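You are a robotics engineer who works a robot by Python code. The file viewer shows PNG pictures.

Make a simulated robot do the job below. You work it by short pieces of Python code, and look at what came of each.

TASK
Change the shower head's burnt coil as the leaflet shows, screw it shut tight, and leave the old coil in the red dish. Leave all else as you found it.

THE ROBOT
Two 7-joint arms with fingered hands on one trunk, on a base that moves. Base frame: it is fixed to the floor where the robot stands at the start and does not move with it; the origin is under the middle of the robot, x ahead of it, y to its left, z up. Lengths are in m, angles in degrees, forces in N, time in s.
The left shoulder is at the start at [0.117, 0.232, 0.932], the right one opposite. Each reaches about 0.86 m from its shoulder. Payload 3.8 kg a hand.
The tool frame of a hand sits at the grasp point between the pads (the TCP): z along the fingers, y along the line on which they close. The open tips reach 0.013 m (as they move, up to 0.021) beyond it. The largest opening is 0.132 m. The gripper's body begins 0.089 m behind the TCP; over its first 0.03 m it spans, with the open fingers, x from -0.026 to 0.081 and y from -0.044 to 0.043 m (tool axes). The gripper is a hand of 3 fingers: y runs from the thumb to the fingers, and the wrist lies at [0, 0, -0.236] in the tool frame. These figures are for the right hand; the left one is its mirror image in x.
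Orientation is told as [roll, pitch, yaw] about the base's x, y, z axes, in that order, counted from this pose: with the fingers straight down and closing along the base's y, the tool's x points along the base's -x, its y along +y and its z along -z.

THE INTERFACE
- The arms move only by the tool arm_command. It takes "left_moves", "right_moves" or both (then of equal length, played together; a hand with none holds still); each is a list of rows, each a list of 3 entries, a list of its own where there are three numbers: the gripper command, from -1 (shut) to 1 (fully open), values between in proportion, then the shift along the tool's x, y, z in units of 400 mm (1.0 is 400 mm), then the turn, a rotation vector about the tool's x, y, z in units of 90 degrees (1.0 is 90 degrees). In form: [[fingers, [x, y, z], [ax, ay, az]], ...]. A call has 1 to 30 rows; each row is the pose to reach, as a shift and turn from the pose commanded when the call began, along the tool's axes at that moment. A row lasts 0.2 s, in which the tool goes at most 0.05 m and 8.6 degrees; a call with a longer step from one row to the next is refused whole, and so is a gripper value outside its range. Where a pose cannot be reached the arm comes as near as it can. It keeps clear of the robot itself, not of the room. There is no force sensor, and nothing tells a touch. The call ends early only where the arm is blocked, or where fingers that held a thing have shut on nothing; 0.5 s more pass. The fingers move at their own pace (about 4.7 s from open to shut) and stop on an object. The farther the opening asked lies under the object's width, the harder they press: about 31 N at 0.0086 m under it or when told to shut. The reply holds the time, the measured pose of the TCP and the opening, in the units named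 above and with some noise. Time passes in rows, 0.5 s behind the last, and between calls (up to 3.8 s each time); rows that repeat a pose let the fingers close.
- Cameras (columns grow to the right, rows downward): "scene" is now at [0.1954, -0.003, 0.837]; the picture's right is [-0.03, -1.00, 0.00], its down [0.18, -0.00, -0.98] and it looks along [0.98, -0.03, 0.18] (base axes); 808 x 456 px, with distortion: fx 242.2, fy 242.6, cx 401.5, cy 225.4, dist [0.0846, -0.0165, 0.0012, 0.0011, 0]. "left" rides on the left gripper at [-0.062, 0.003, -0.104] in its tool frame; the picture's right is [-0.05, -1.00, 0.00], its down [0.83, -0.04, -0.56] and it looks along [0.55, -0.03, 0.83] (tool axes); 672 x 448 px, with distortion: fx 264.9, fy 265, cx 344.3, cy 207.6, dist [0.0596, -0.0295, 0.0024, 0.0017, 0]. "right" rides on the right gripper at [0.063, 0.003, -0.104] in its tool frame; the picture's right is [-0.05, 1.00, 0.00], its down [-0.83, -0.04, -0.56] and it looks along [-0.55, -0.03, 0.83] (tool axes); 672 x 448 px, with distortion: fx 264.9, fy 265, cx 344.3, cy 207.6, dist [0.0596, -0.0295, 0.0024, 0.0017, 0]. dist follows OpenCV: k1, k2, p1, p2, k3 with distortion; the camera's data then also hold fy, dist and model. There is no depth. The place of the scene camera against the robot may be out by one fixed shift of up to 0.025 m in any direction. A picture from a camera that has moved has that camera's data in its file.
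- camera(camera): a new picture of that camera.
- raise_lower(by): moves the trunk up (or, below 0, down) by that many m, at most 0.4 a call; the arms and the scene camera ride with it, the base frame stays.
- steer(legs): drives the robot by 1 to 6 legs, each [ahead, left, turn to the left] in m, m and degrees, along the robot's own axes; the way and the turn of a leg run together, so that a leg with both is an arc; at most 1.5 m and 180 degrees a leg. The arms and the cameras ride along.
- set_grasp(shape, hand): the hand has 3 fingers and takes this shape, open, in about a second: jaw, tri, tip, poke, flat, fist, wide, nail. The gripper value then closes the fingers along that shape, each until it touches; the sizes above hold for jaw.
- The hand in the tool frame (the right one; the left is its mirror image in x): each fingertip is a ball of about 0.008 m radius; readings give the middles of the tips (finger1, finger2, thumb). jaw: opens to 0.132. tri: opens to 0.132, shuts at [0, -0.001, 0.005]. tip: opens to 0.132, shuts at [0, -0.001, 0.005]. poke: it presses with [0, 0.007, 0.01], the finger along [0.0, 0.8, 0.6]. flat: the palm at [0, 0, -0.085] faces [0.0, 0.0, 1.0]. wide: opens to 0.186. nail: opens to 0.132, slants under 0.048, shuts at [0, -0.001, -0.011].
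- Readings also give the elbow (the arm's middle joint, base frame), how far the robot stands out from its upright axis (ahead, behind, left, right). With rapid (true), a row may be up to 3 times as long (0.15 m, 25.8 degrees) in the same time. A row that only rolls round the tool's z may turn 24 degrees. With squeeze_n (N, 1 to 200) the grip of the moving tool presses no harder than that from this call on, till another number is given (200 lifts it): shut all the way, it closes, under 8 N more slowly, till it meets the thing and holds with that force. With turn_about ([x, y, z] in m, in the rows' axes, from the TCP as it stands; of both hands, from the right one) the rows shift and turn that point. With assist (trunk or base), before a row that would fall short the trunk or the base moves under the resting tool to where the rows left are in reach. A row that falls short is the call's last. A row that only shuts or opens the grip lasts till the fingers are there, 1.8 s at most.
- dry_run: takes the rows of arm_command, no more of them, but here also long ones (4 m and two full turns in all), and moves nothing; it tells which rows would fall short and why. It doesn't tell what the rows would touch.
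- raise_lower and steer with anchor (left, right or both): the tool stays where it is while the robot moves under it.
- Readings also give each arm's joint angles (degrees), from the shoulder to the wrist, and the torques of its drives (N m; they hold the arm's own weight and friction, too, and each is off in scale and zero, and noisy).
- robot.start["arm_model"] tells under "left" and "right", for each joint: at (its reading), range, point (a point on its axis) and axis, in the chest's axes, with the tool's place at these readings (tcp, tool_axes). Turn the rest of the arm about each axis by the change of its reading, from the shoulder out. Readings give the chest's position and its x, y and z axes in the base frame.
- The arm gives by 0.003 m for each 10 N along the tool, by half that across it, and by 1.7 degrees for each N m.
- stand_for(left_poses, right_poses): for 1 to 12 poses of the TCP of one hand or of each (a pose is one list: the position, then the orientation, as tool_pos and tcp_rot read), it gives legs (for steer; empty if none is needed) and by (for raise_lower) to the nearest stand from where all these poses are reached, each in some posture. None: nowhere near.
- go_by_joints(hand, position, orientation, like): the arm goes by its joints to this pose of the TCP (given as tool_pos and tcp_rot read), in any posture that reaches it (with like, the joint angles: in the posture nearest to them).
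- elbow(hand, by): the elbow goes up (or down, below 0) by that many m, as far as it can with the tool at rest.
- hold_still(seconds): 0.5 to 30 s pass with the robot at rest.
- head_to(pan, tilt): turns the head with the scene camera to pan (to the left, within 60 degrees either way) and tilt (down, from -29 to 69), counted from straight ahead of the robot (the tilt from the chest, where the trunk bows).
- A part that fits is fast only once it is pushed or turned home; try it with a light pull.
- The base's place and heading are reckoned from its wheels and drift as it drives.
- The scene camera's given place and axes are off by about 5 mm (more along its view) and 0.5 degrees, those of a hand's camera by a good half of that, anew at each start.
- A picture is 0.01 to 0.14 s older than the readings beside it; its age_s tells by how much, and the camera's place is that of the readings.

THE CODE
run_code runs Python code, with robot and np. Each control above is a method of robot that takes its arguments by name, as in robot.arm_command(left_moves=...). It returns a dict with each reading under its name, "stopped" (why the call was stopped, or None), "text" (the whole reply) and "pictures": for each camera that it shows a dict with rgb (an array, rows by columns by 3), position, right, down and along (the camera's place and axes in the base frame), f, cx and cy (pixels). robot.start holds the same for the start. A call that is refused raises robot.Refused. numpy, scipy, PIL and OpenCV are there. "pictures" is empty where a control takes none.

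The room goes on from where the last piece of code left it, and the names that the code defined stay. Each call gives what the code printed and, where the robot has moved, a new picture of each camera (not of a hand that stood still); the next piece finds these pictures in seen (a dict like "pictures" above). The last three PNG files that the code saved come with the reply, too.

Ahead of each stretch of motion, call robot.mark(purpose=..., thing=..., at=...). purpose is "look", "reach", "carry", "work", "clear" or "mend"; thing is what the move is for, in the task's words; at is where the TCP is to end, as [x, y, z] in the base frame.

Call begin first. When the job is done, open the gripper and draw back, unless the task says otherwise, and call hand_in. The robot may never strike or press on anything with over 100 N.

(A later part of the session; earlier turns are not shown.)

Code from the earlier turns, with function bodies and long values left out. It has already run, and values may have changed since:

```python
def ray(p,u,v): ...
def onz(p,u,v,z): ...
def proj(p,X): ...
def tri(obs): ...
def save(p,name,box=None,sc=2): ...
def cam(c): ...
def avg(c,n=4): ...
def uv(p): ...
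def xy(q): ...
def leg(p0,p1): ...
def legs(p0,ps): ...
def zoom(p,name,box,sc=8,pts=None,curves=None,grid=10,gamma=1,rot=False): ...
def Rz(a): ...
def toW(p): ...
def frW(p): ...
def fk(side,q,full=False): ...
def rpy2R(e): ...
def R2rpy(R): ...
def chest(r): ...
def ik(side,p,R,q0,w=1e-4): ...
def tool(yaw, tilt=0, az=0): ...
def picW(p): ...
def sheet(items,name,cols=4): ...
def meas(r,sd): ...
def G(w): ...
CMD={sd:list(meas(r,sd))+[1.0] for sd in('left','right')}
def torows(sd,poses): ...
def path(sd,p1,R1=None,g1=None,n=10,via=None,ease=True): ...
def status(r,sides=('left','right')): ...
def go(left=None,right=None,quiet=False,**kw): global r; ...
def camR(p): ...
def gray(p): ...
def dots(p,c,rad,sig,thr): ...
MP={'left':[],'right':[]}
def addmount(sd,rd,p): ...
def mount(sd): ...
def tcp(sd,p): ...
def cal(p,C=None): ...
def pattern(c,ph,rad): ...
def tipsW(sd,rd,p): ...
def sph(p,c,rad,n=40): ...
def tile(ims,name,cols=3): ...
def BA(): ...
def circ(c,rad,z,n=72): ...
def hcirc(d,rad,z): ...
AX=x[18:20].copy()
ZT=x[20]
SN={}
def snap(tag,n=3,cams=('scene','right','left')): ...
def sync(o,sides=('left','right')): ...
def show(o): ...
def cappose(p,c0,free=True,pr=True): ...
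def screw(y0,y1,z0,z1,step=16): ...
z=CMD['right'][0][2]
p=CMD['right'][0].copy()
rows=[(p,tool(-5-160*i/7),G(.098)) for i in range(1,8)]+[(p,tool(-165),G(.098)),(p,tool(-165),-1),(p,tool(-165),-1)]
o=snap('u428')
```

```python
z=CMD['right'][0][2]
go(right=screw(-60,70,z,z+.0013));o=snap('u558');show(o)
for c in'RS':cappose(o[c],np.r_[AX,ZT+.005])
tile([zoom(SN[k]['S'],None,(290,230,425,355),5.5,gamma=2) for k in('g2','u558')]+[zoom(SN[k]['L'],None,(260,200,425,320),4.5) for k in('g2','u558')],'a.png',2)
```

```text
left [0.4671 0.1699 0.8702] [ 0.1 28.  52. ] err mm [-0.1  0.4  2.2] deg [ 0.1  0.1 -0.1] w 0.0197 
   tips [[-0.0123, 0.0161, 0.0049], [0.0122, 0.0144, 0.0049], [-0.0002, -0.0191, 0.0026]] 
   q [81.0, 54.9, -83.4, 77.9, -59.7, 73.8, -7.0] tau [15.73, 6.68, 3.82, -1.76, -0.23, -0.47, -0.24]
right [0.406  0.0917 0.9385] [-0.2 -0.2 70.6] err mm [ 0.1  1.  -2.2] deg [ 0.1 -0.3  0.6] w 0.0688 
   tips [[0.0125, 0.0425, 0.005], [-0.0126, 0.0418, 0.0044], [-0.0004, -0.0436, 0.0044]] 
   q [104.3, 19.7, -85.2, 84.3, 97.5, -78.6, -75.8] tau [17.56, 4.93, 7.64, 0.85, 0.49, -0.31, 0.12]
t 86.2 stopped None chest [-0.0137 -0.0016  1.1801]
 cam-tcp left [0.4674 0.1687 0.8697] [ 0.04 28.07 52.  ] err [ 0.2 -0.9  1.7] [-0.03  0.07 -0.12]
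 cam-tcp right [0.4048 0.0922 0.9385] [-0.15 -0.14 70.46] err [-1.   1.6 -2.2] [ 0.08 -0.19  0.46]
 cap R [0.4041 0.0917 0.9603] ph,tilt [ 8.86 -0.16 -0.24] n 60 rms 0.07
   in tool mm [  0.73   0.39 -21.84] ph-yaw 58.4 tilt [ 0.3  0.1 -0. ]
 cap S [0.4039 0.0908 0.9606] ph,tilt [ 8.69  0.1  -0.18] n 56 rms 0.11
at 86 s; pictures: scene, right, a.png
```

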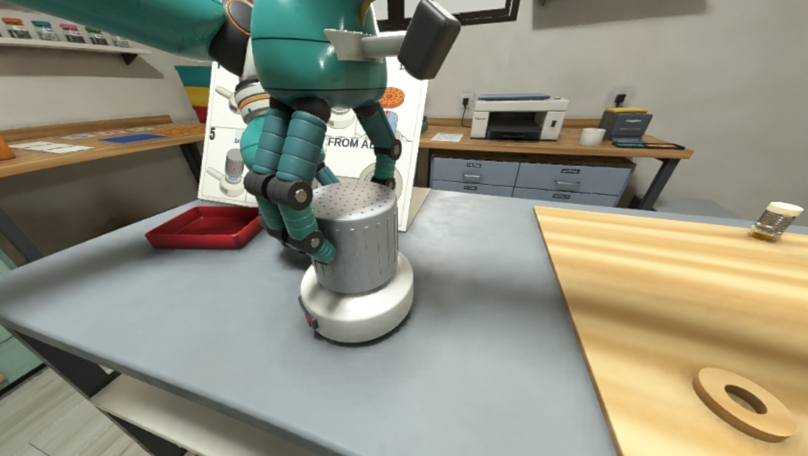

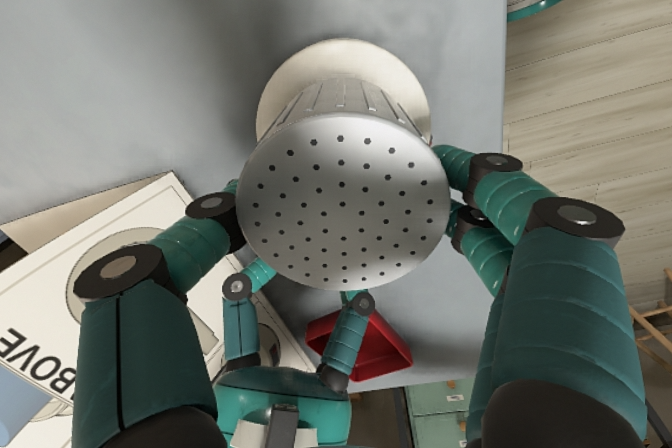

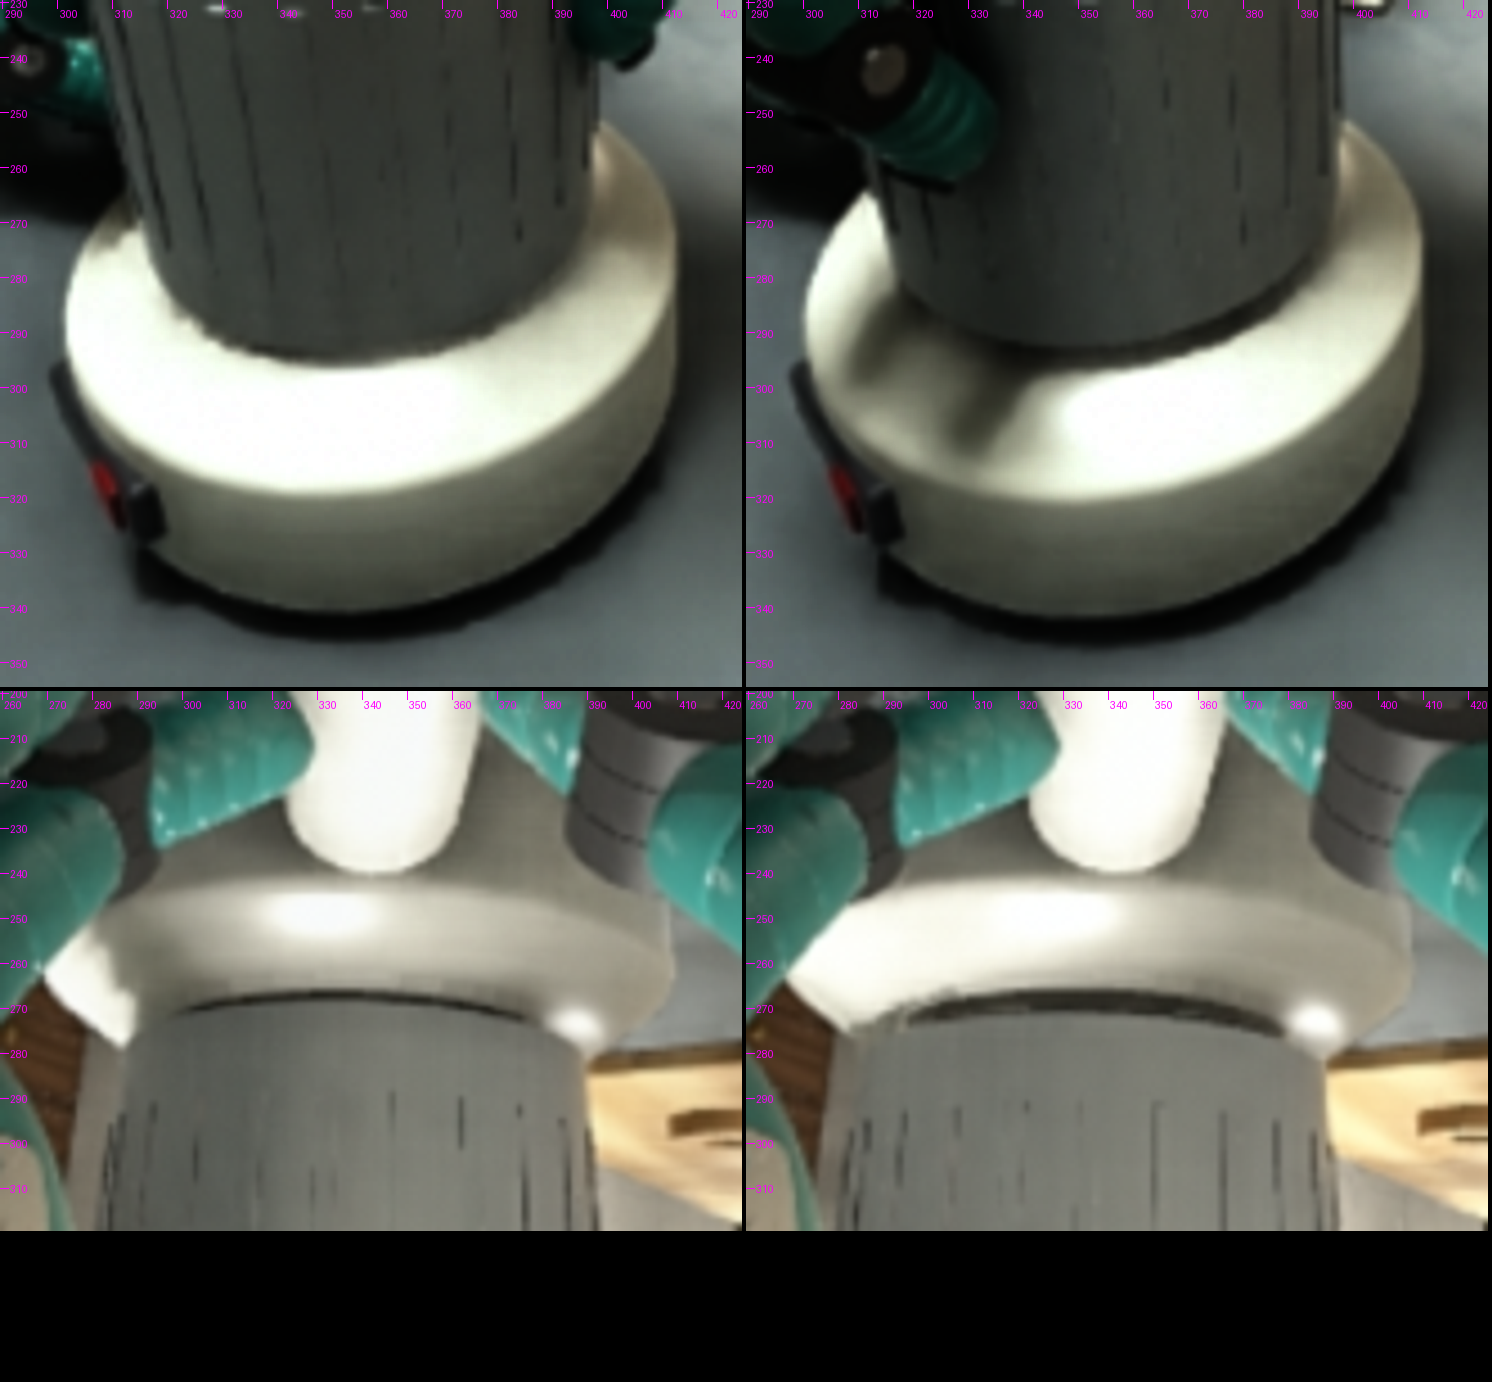

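```python
z=CMD['right'][0][2]
go(right=screw(70,158,z,z+.0022));o=snap('u646');show(o)
for c in'RS':cappose(o[c],np.r_[AX,ZT+.007])
tile([zoom(SN[k]['S'],None,(290,230,425,355),5.5,gamma=2) for k in('g2','u646')]+[zoom(SN[k]['L'],None,(260,200,425,320),4.5) for k in('g2','u646')],'a.png',2)
```

```text
left [0.4667 0.1699 0.8698] [ 0.1 28.1 52.2] err mm [-0.5  0.3  1.8] deg [-0.   0.1  0.1] w 0.0197 
   tips [[-0.0123, 0.0161, 0.0049], [0.0122, 0.0144, 0.0049], [-0.0002, -0.0191, 0.0026]] 
   q [80.9, 54.9, -83.5, 77.7, -59.7, 73.7, -7.0] tau [14.72, 5.66, 3.41, -1.63, -0.08, -0.06, -0.3]
right [0.4054 0.0927 0.9405] [  0.   -0.2 158.1] err mm [-0.4  2.  -2.4] deg [0.1 0.2 0.1] w 0.0689 
   tips [[0.0125, 0.0425, 0.005], [-0.0126, 0.0418, 0.0044], [-0.0004, -0.0436, 0.0044]] 
   q [102.1, 19.3, -82.1, 83.7, 95.5, -81.6, -163.6] tau [18.96, 4.85, 8.35, 0.55, 0.19, -0.23, 0.17]
t 87.7 stopped None chest [-0.0139 -0.0016  1.1803]
 cam-tcp left [0.4669 0.1701 0.8704] [ 0.03 28.09 52.11] err [-0.3  0.5  2.4] [-0.05  0.07 -0.01]
 cam-tcp right [0.4058 0.0931 0.9409] [  0.09  -0.15 158.17] err [-0.1  2.5 -2. ] [-0.03  0.18  0.17]
 cap R [0.4065 0.0927 0.9627] ph,tilt [36.57 -0.29 -0.17] n 60 rms 0.07
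   in tool mm [  0.76   0.16 -21.77] ph-yaw 58.4 tilt [-0.2  0.3  0. ]
 cap S [0.407  0.0916 0.962 ] ph,tilt [36.48 -0.3   0.07] n 53 rms 0.14
at 88 s; pictures: scene, right, a.png
```

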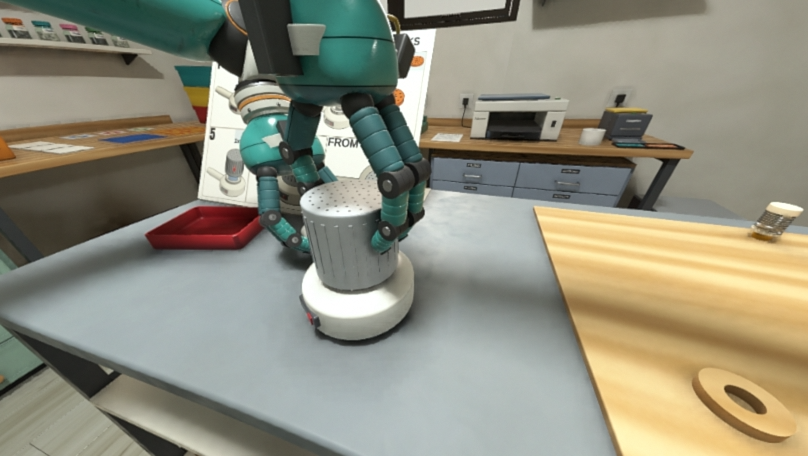

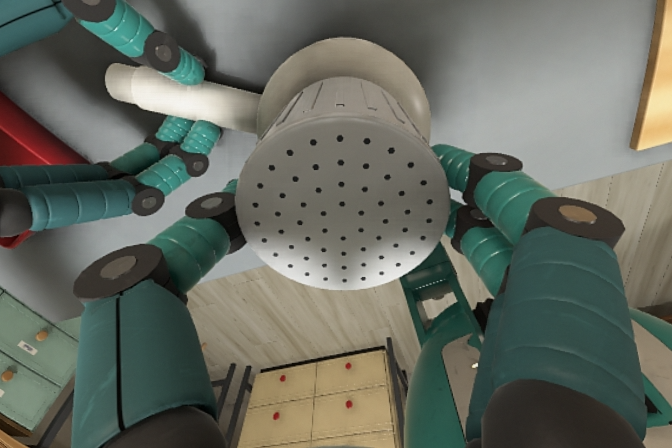

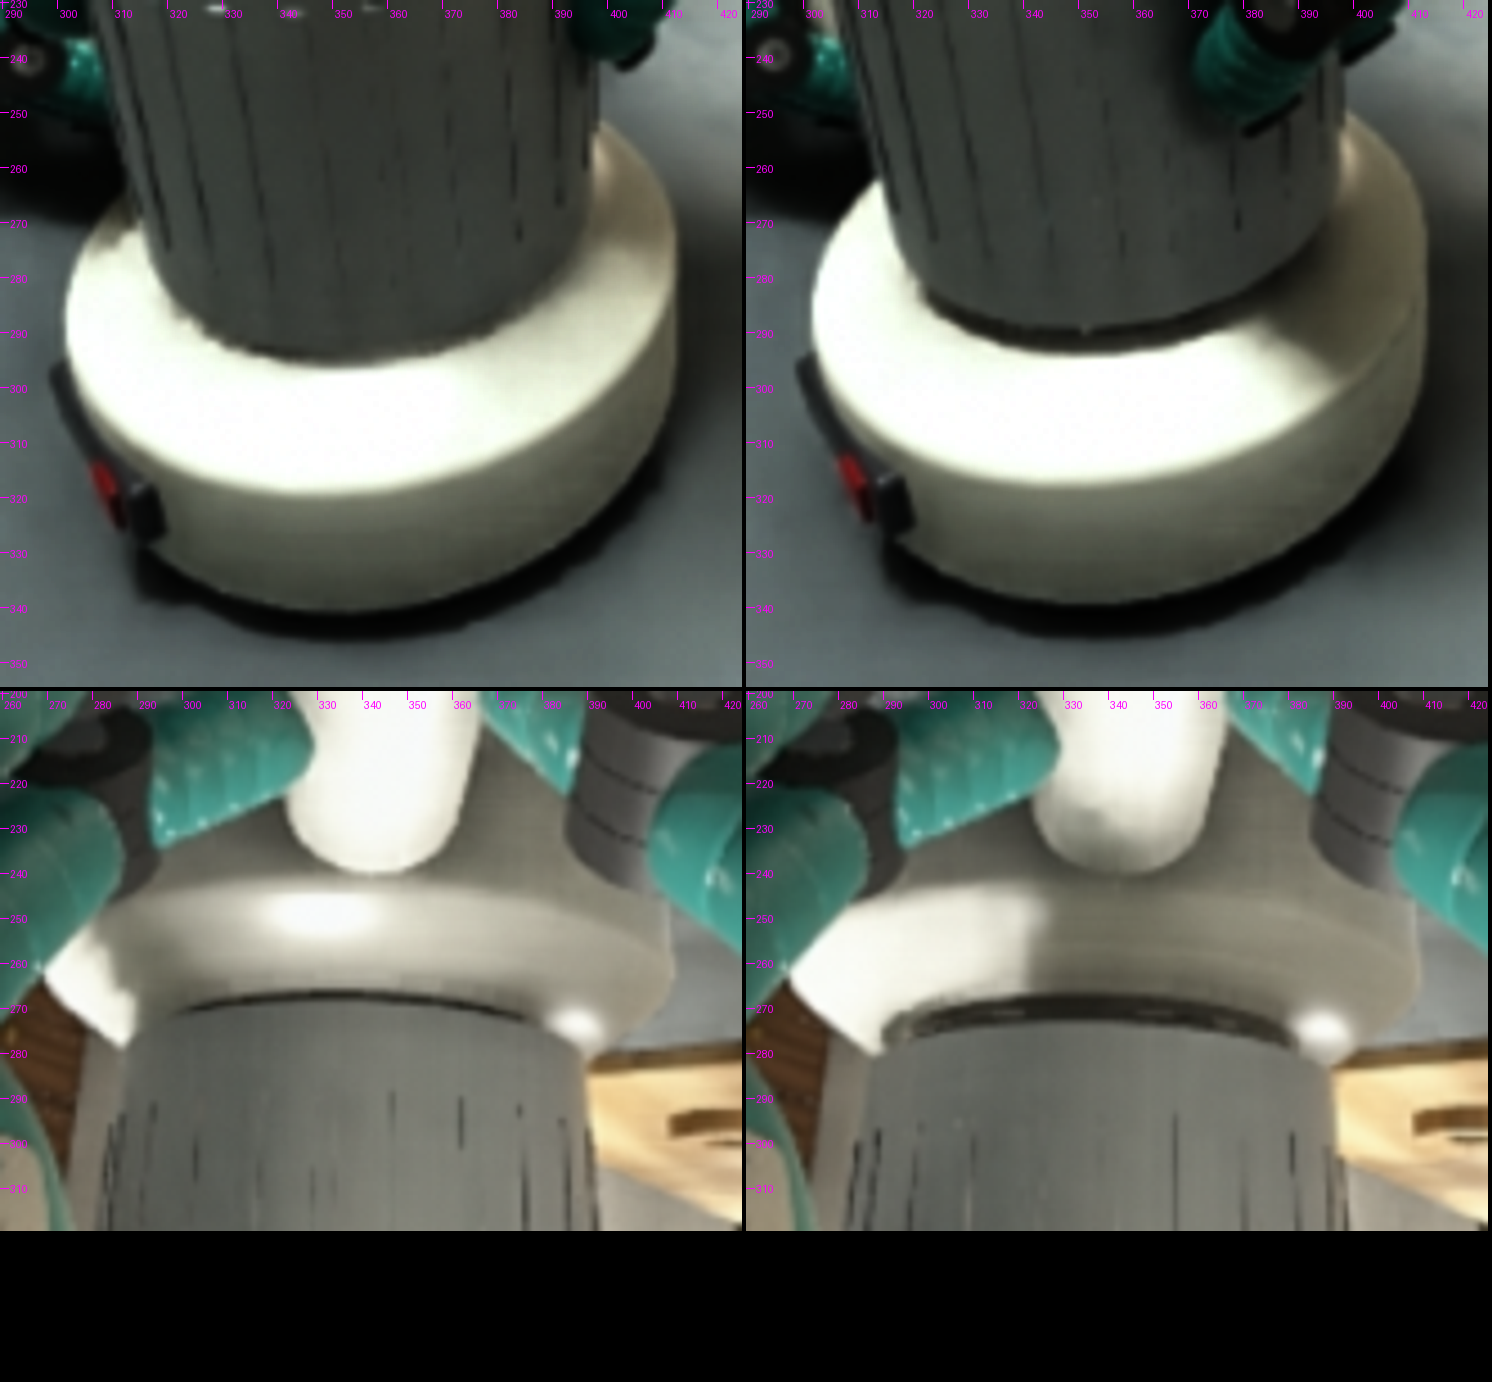

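```python
def rewind(y0,y1,z):
    p=CMD['right'][0].copy();p[2]=z;ym=(y0+y1)/2;n=int(np.ceil(abs(ym-y0)/23))
    go(right=[(p,tool(y0),-1),(p,tool(y0),G(.098))]+[(p,tool(y0+(ym-y0)*i/n),G(.098)) for i in range(1,n+1)],quiet=True)
    go(right=[(p,tool(ym+(y1-ym)*i/n),G(.098)) for i in range(1,n+1)]+[(p,tool(y1),G(.098)),(p,tool(y1),-1),(p,tool(y1),-1)],quiet=True)
def capcheck(tag,dz,ref='g2'):
    global o
    o=snap(tag);show(o)
    for c in'RS':cappose(o[c],np.r_[AX,ZT+dz])
    tile([zoom(SN[k]['S'],None,(290,230,425,355),5.5,gamma=2) for k in(ref,tag)]+[zoom(SN[k]['L'],None,(260,200,425,320),4.5) for k in(ref,tag)],'a.png',2)
rewind(158,-165,.9399);capcheck('g3',.005)
go(right=screw(-165,-55,.9399,.9399+.003,13));capcheck('u756',.008)
```

```text
cam-tcp left [0.4667 0.1701 0.8698] [ 0.03 28.04 52.09] err [-0.5  0.6  1.8] [-0.02  0.05 -0.02]
 cam-tcp right [0.4055 0.0905 0.9392] [  -0.06    0.07 -164.84] err [-0.3 -0.2 -0.7] [ 0.08 -0.05  0.16]
 cap R [0.4052 0.0909 0.9605] ph,tilt [36.49  0.16 -0.28] n 60 rms 0.06
   in tool mm [ -0.08  -0.52 -21.24] ph-yaw 21.3 tilt [ 0.1  0.3 -0. ]
 cap S [0.406 0.091 0.961] ph,tilt [36.47 -0.04  0.02] n 60 rms 0.13
left [0.4668 0.1695 0.869 ] [ 0.  28.1 52.1] err mm [-0.4 -0.1  1. ] deg [-0.1  0.1  0. ] w 0.0197 
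   tips [[-0.0123, 0.0161, 0.0049], [0.0115, 0.0144, 0.0039], [-0.0002, -0.0191, 0.0026]] 
   q [80.6, 54.7, -83.5, 77.4, -59.7, 73.7, -7.2] tau [16.04, 5.94, 3.72, 0.01, 0.3, -0.01, -0.22]
right [0.407  0.0908 0.9417] [  0.2   0.2 -54.6] err mm [ 1.2  0.1 -1.2] deg [ 0.3 -0.   0.4] w 0.0687 
   tips [[0.012, 0.0419, 0.0048], [-0.0121, 0.041, 0.0055], [0.0001, -0.0452, 0.0038]] 
   q [109.2, 20.0, -91.8, 83.9, 104.0, -72.9, 47.5] tau [18.15, 6.1, 7.88, -1.26, 0.08, 0.1, 0.11]
t 97.4 stopped None chest [-0.0147 -0.0016  1.1809]
 cam-tcp left [0.4668 0.1701 0.87  ] [-0.   28.07 52.06] err [-0.4  0.5  2. ] [-0.06  0.04 -0.04]
 cam-tcp right [0.4069 0.0912 0.9418] [  0.07   0.12 -54.66] err [ 1.1  0.5 -1.1] [0.14 0.01 0.34]
 cap R [0.4067 0.0911 0.963 ] ph,tilt [26.67 -0.28  0.17] n 60 rms 0.07
   in tool mm [  0.09  -0.23 -21.14] ph-yaw 21.3 tilt [ 0.3 -0.1  0. ]
 cap S [0.4048 0.0908 0.9632] ph,tilt [26.47 -0.81 -0.36] n 30 rms 0.18
at 97 s; pictures: scene, right, a.png
```

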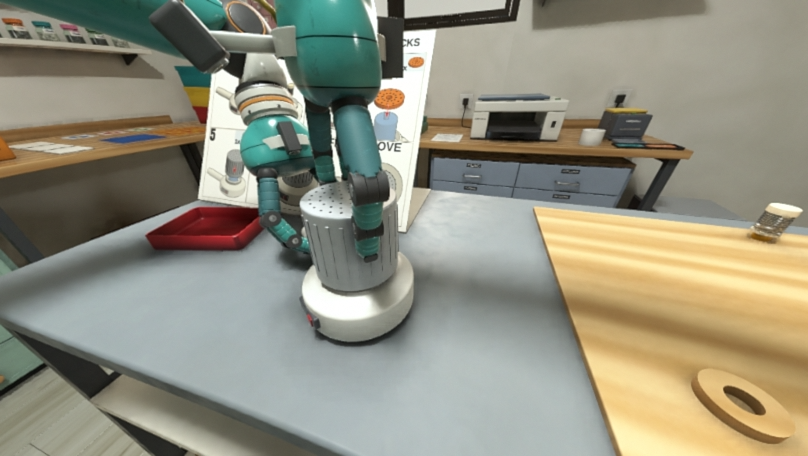

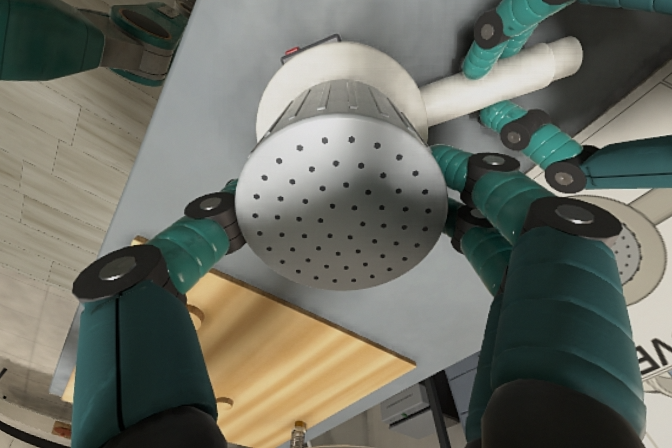

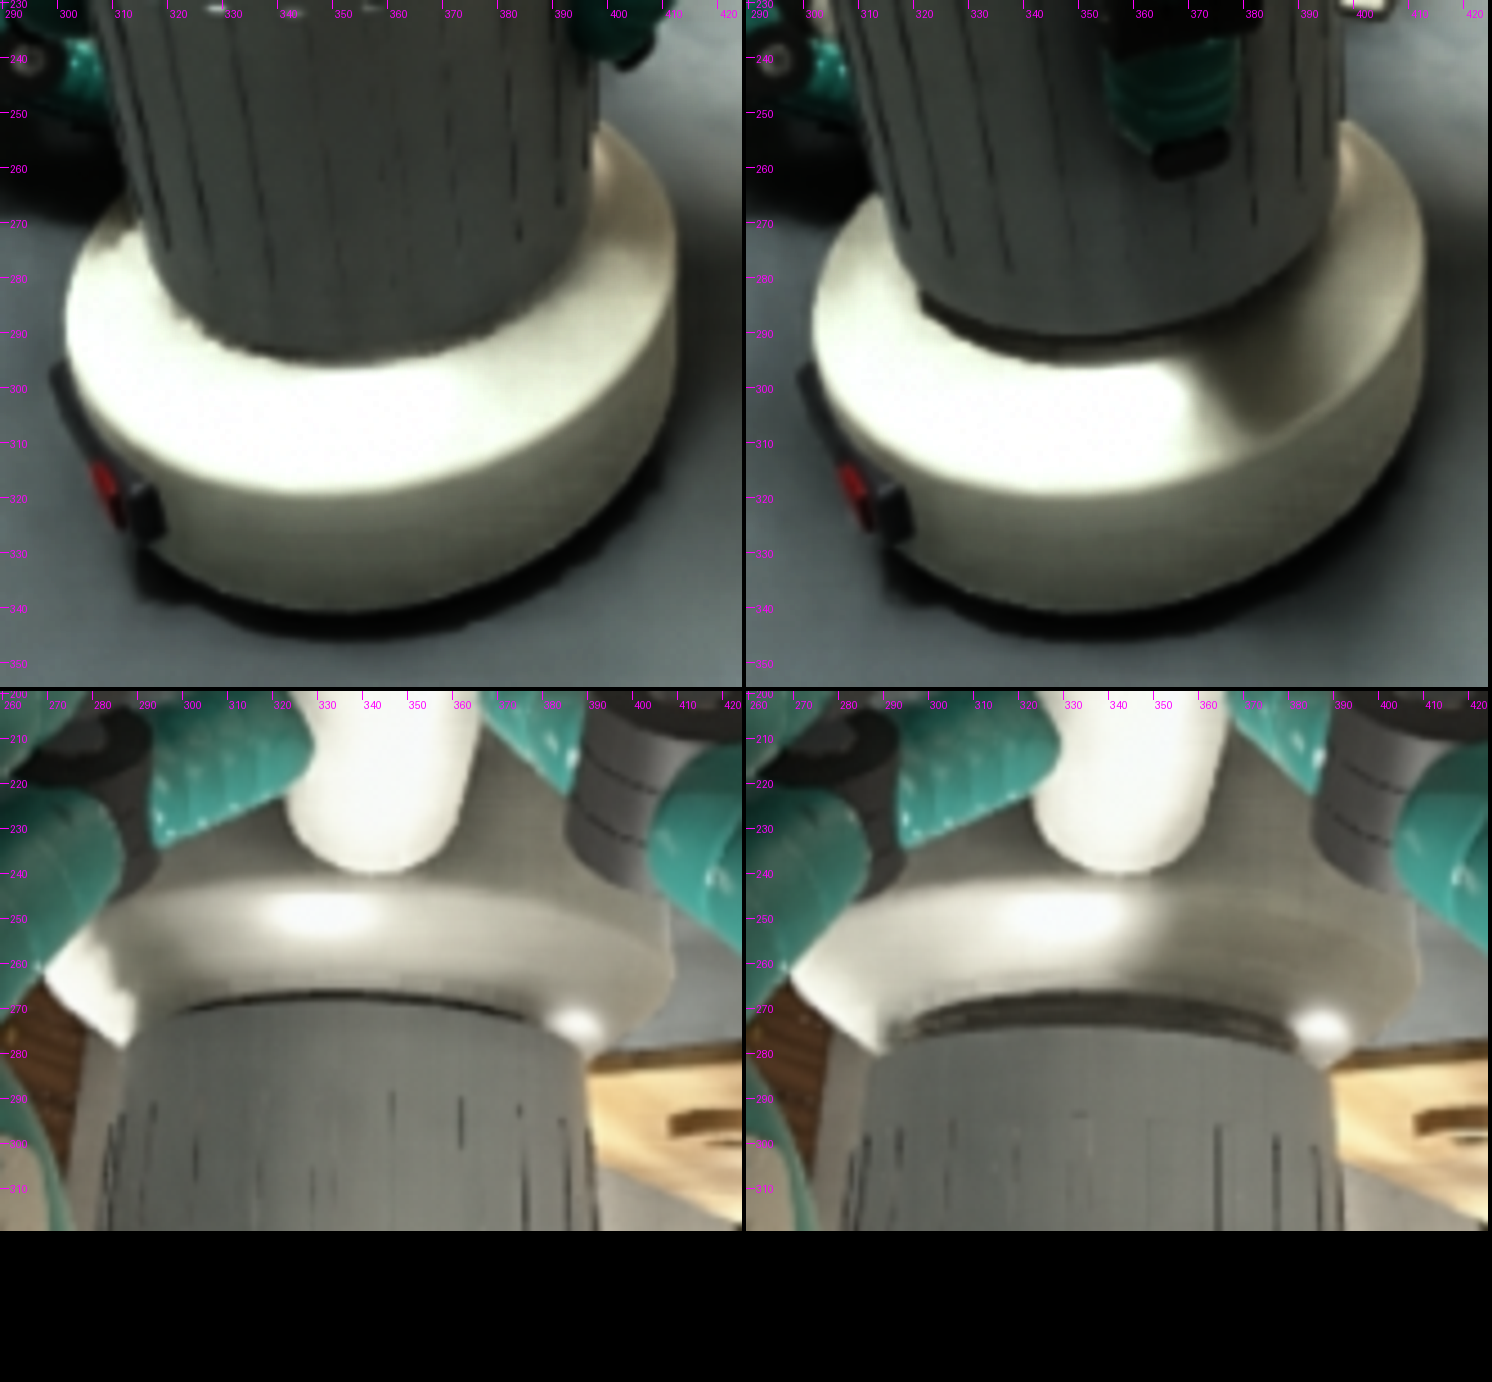

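```python
z=CMD['right'][0][2]
go(right=screw(-55,-20,z,z+.003,9));capcheck('u791',.011)
```

```text
left [0.4671 0.1687 0.8693] [-0.2 28.1 51.9] err mm [-0.1 -0.9  1.3] deg [-0.2 -0.1 -0.1] w 0.0197 
   tips [[-0.0123, 0.0161, 0.0049], [0.0115, 0.0144, 0.0039], [-0.0002, -0.0191, 0.0026]] 
   q [80.8, 54.9, -83.3, 77.8, -59.6, 73.7, -7.2] tau [14.58, 6.47, 3.48, -1.66, -0.5, -0.13, -0.26]
right [0.4065 0.0923 0.9439] [  0.    0.1 -19.8] err mm [ 0.6  1.7 -2. ] deg [0.  0.1 0.2] w 0.0686 
   tips [[0.012, 0.0419, 0.0048], [-0.0111, 0.0431, 0.0056], [0.0001, -0.0452, 0.0038]] 
   q [108.0, 19.9, -89.4, 83.9, 102.3, -75.3, 13.2] tau [19.13, 5.34, 8.47, -0.51, 0.49, -0.46, 0.14]
t 98.6 stopped None chest [-0.014  -0.0015  1.1804]
 cam-tcp left [0.4665 0.1699 0.8698] [-0.16 28.1  51.94] err [-0.8  0.4  1.8] [-0.16 -0.05 -0.09]
 cam-tcp right [0.4068 0.0918 0.9436] [ -0.09   0.16 -19.69] err [ 1.   1.2 -2.3] [-0.03  0.18  0.31]
 cap R [0.407  0.0917 0.9646] ph,tilt [ 1.65 -0.48  0.25] n 60 rms 0.07
   in tool mm [ -0.09  -0.1  -20.99] ph-yaw 21.3 tilt [0.5 0.1 0. ]
 cap S [0.405  0.0915 0.964 ] ph,tilt [ 1.64 -0.31 -0.09] n 59 rms 0.14
at 99 s; pictures: scene, right, a.png
```

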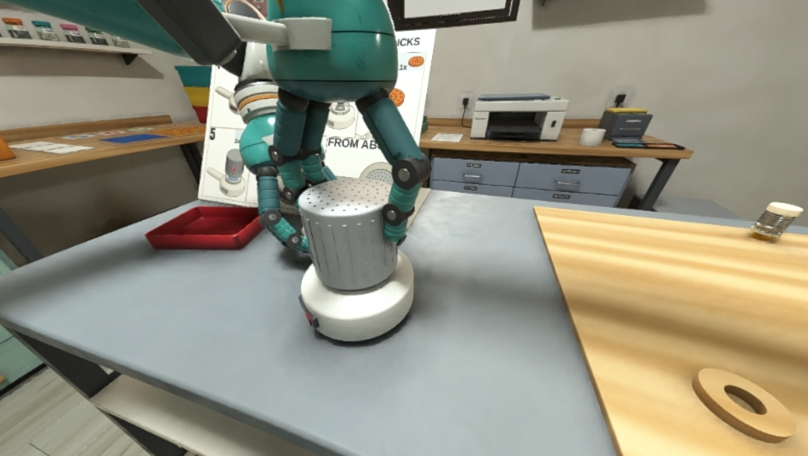

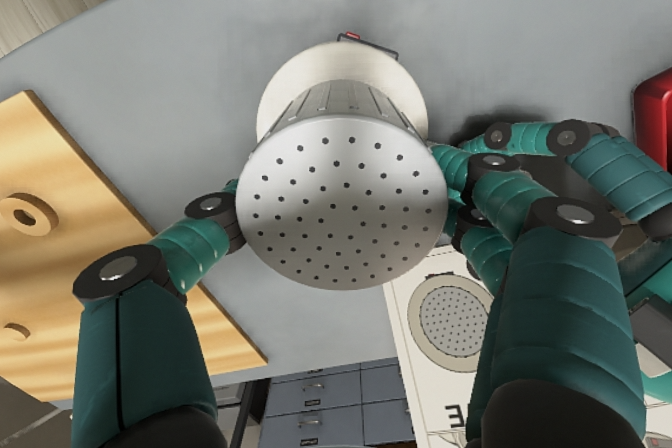

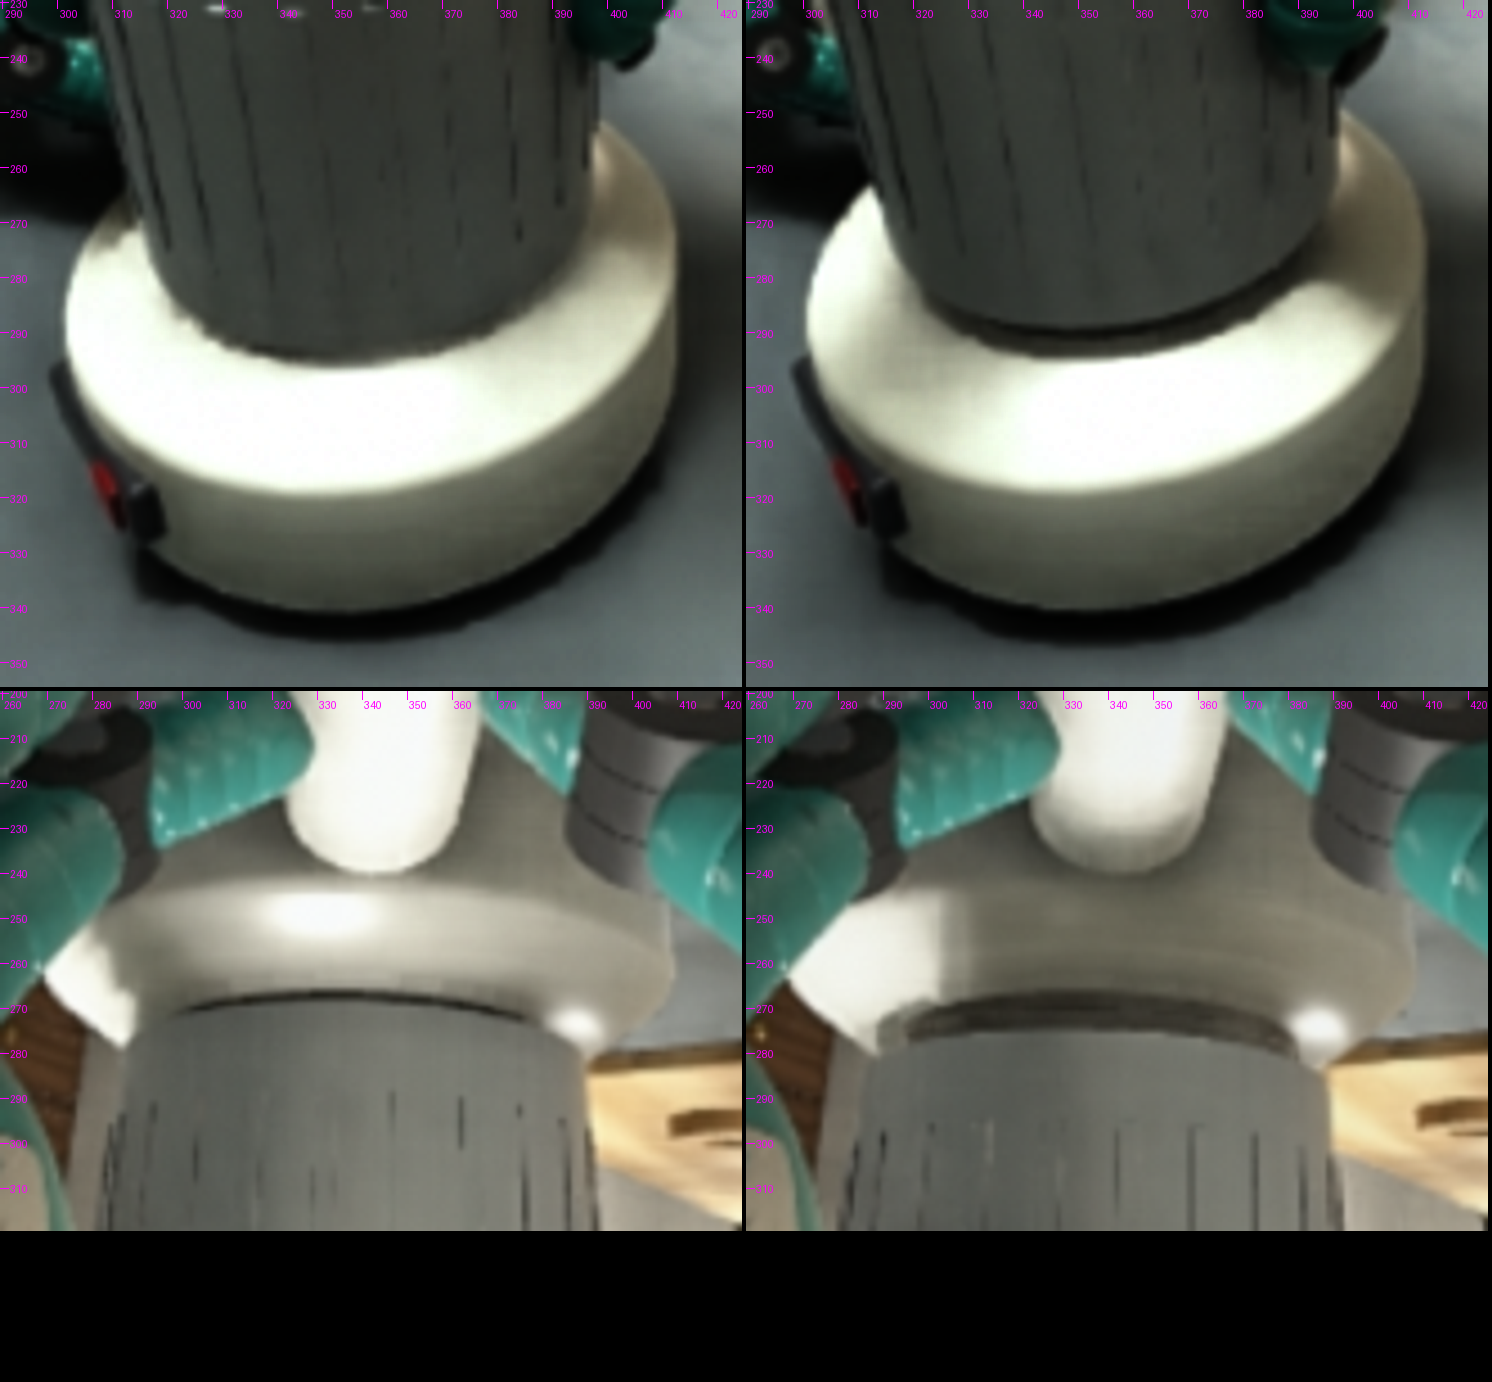

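```python
z=CMD['right'][0][2]
go(right=screw(-20,110,z,z+.0003,15));capcheck('u921',.010)
```

```text
left [0.4667 0.1703 0.8689] [ 0.  28.  52.1] err mm [-0.5  0.7  0.9] deg [0. 0. 0.] w 0.0197 
   tips [[-0.0123, 0.0161, 0.0049], [0.0115, 0.0144, 0.0039], [-0.0002, -0.0191, 0.0026]] 
   q [80.8, 55.0, -83.4, 77.8, -59.7, 73.7, -7.1] tau [15.77, 5.49, 3.65, -0.4, 0.33, 0.16, -0.25]
right [0.4066 0.0905 0.9465] [ -0.2  -0.3 110.4] err mm [ 0.8 -0.2  0.3] deg [ 0.4 -0.1  0.4] w 0.0686 
   tips [[0.012, 0.0419, 0.0048], [-0.011, 0.042, 0.0049], [0.0001, -0.0452, 0.0038]] 
   q [103.7, 20.1, -83.2, 84.5, 97.0, -80.4, -115.8] tau [16.45, 3.97, 6.46, -0.09, 0.08, 0.05, 0.15]
t 100.9 stopped None chest [-0.0138 -0.0016  1.1801]
 cam-tcp left [0.4669 0.1708 0.8692] [ 0.04 28.07 52.13] err [-0.4  1.3  1.2] [-0.03  0.07  0.01]
 cam-tcp right [0.4038 0.0922 0.9456] [ -0.06  -0.22 110.39] err [-2.   1.5 -0.6] [0.22 0.02 0.39]
 cap R [0.4039 0.0924 0.9669] ph,tilt [11.78  0.22 -0.34] n 60 rms 0.07
   in tool mm [ -0.28  -0.13 -21.25] ph-yaw 21.4 tilt [ 0.4 -0.1 -0. ]
 cap S [0.4107 0.0917 0.9652] ph,tilt [12.11  1.33 -0.66] n 10 rms 0.24
at 101 s; pictures: scene, right, a.png
```

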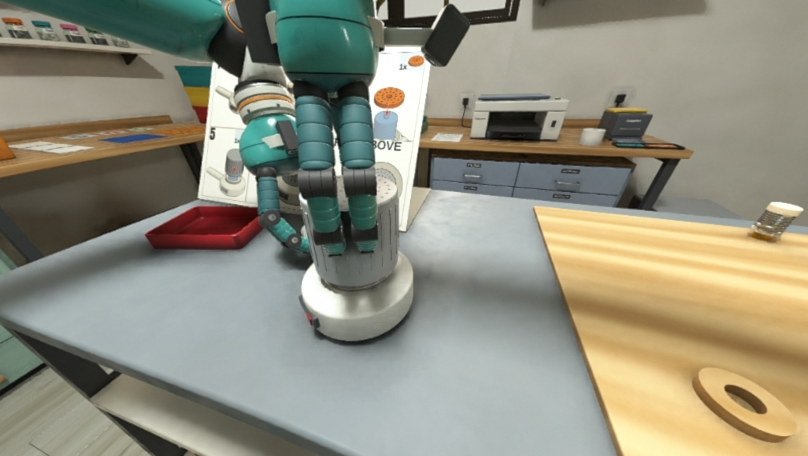

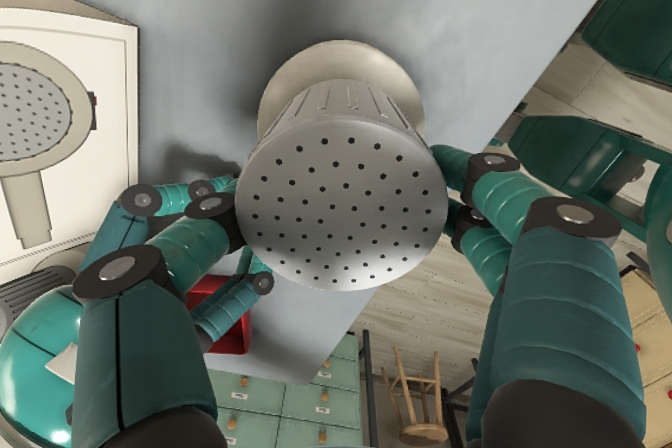

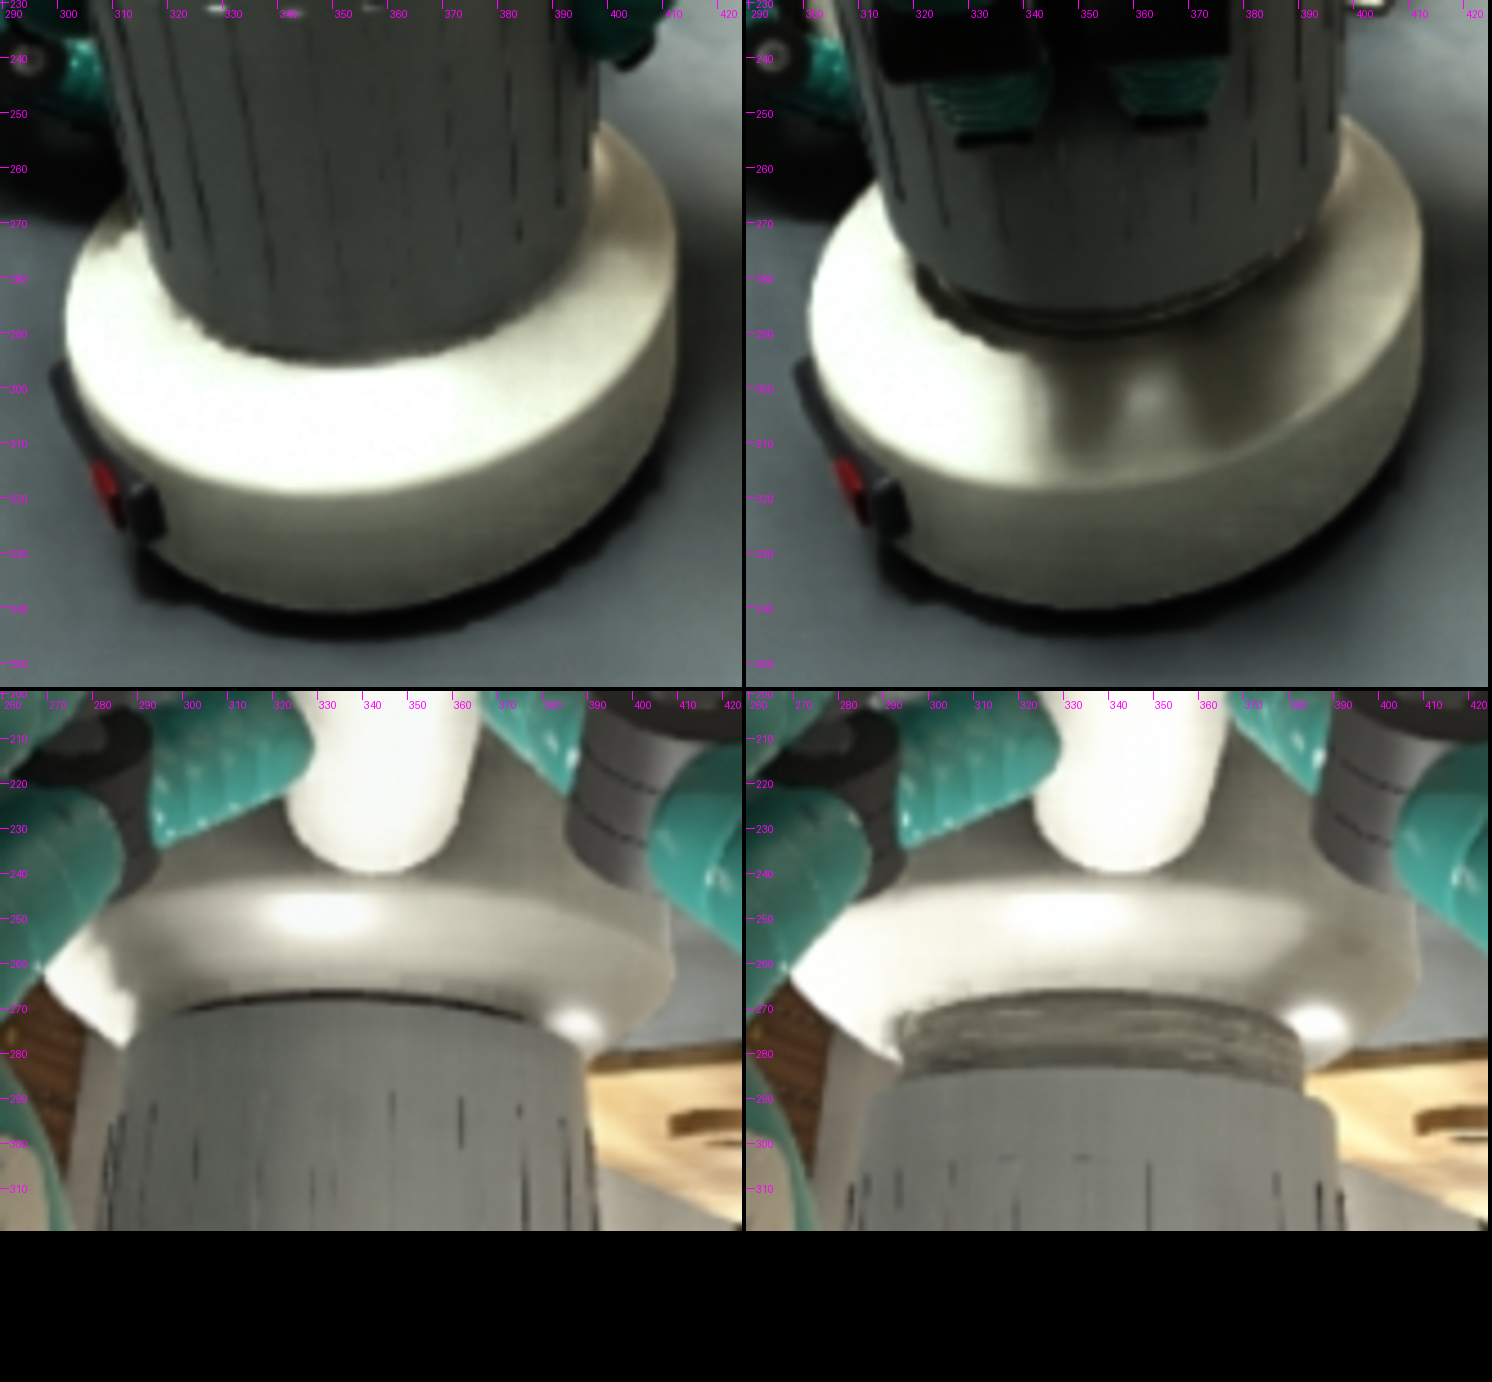

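```python
CAPP=np.array([.50,-.215])
robot.mark(purpose='carry',thing="the shower head's cap",at=list(frW(np.r_[CAPP,.896])))
p=CMD['right'][0].copy()
go(right=path('right',p+[0,0,.078],n=10));o=snap('capup');show(o)
y,_=cappose(o['R'],np.r_[AX,p[2]+.078+.021])
zoom(o['S'],'a.png',(280,90,440,355),5,curves=[proj(cal(o['S']),circ(y,.039,y[2]-.070))]);zoom(o['L'],'l.png',(250,220,430,400),6)
```

```text
left [0.4667 0.1702 0.8689] [ 0.  28.1 52.1] err mm [-0.6  0.6  0.9] deg [-0.1  0.1  0. ] w 0.0197 
   tips [[-0.0123, 0.0161, 0.0049], [0.0115, 0.0144, 0.0039], [-0.0002, -0.0191, 0.0026]] 
   q [80.7, 55.0, -83.4, 77.7, -59.7, 73.7, -7.2] tau [16.03, 5.56, 3.83, -0.14, 0.44, 0.16, -0.24]
right [0.406  0.0913 1.024 ] [ -0.1  -0.2 110.3] err mm [ 0.2  0.7 -0.2] deg [ 0.2 -0.   0.3] w 0.0686 
   tips [[0.012, 0.0419, 0.0048], [-0.011, 0.042, 0.0049], [0.0001, -0.0452, 0.0038]] 
   q [109.8, 22.3, -78.1, 83.3, 103.1, -86.9, -116.9] tau [16.97, 5.46, 6.8, -0.94, -0.01, 0.03, 0.14]
t 103.2 stopped None chest [-0.014  -0.0015  1.1803]
 cam-tcp left [0.4667 0.1708 0.8692] [ 0.04 28.08 52.11] err [-0.6  1.2  1.2] [-0.04  0.08 -0.01]
 cam-tcp right [0.4056 0.0913 1.0244] [ -0.05  -0.3  110.18] err [-0.2  0.7  0.2] [0.3  0.06 0.18]
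 cap R [0.4057 0.0915 1.0456] ph,tilt [11.57  0.3  -0.29] n 60 rms 0.06
   in tool mm [ -0.29  -0.11 -21.26] ph-yaw 21.4 tilt [ 0.4 -0.2 -0. ]
at 103 s; pictures: scene, right, a.png, l.png
```

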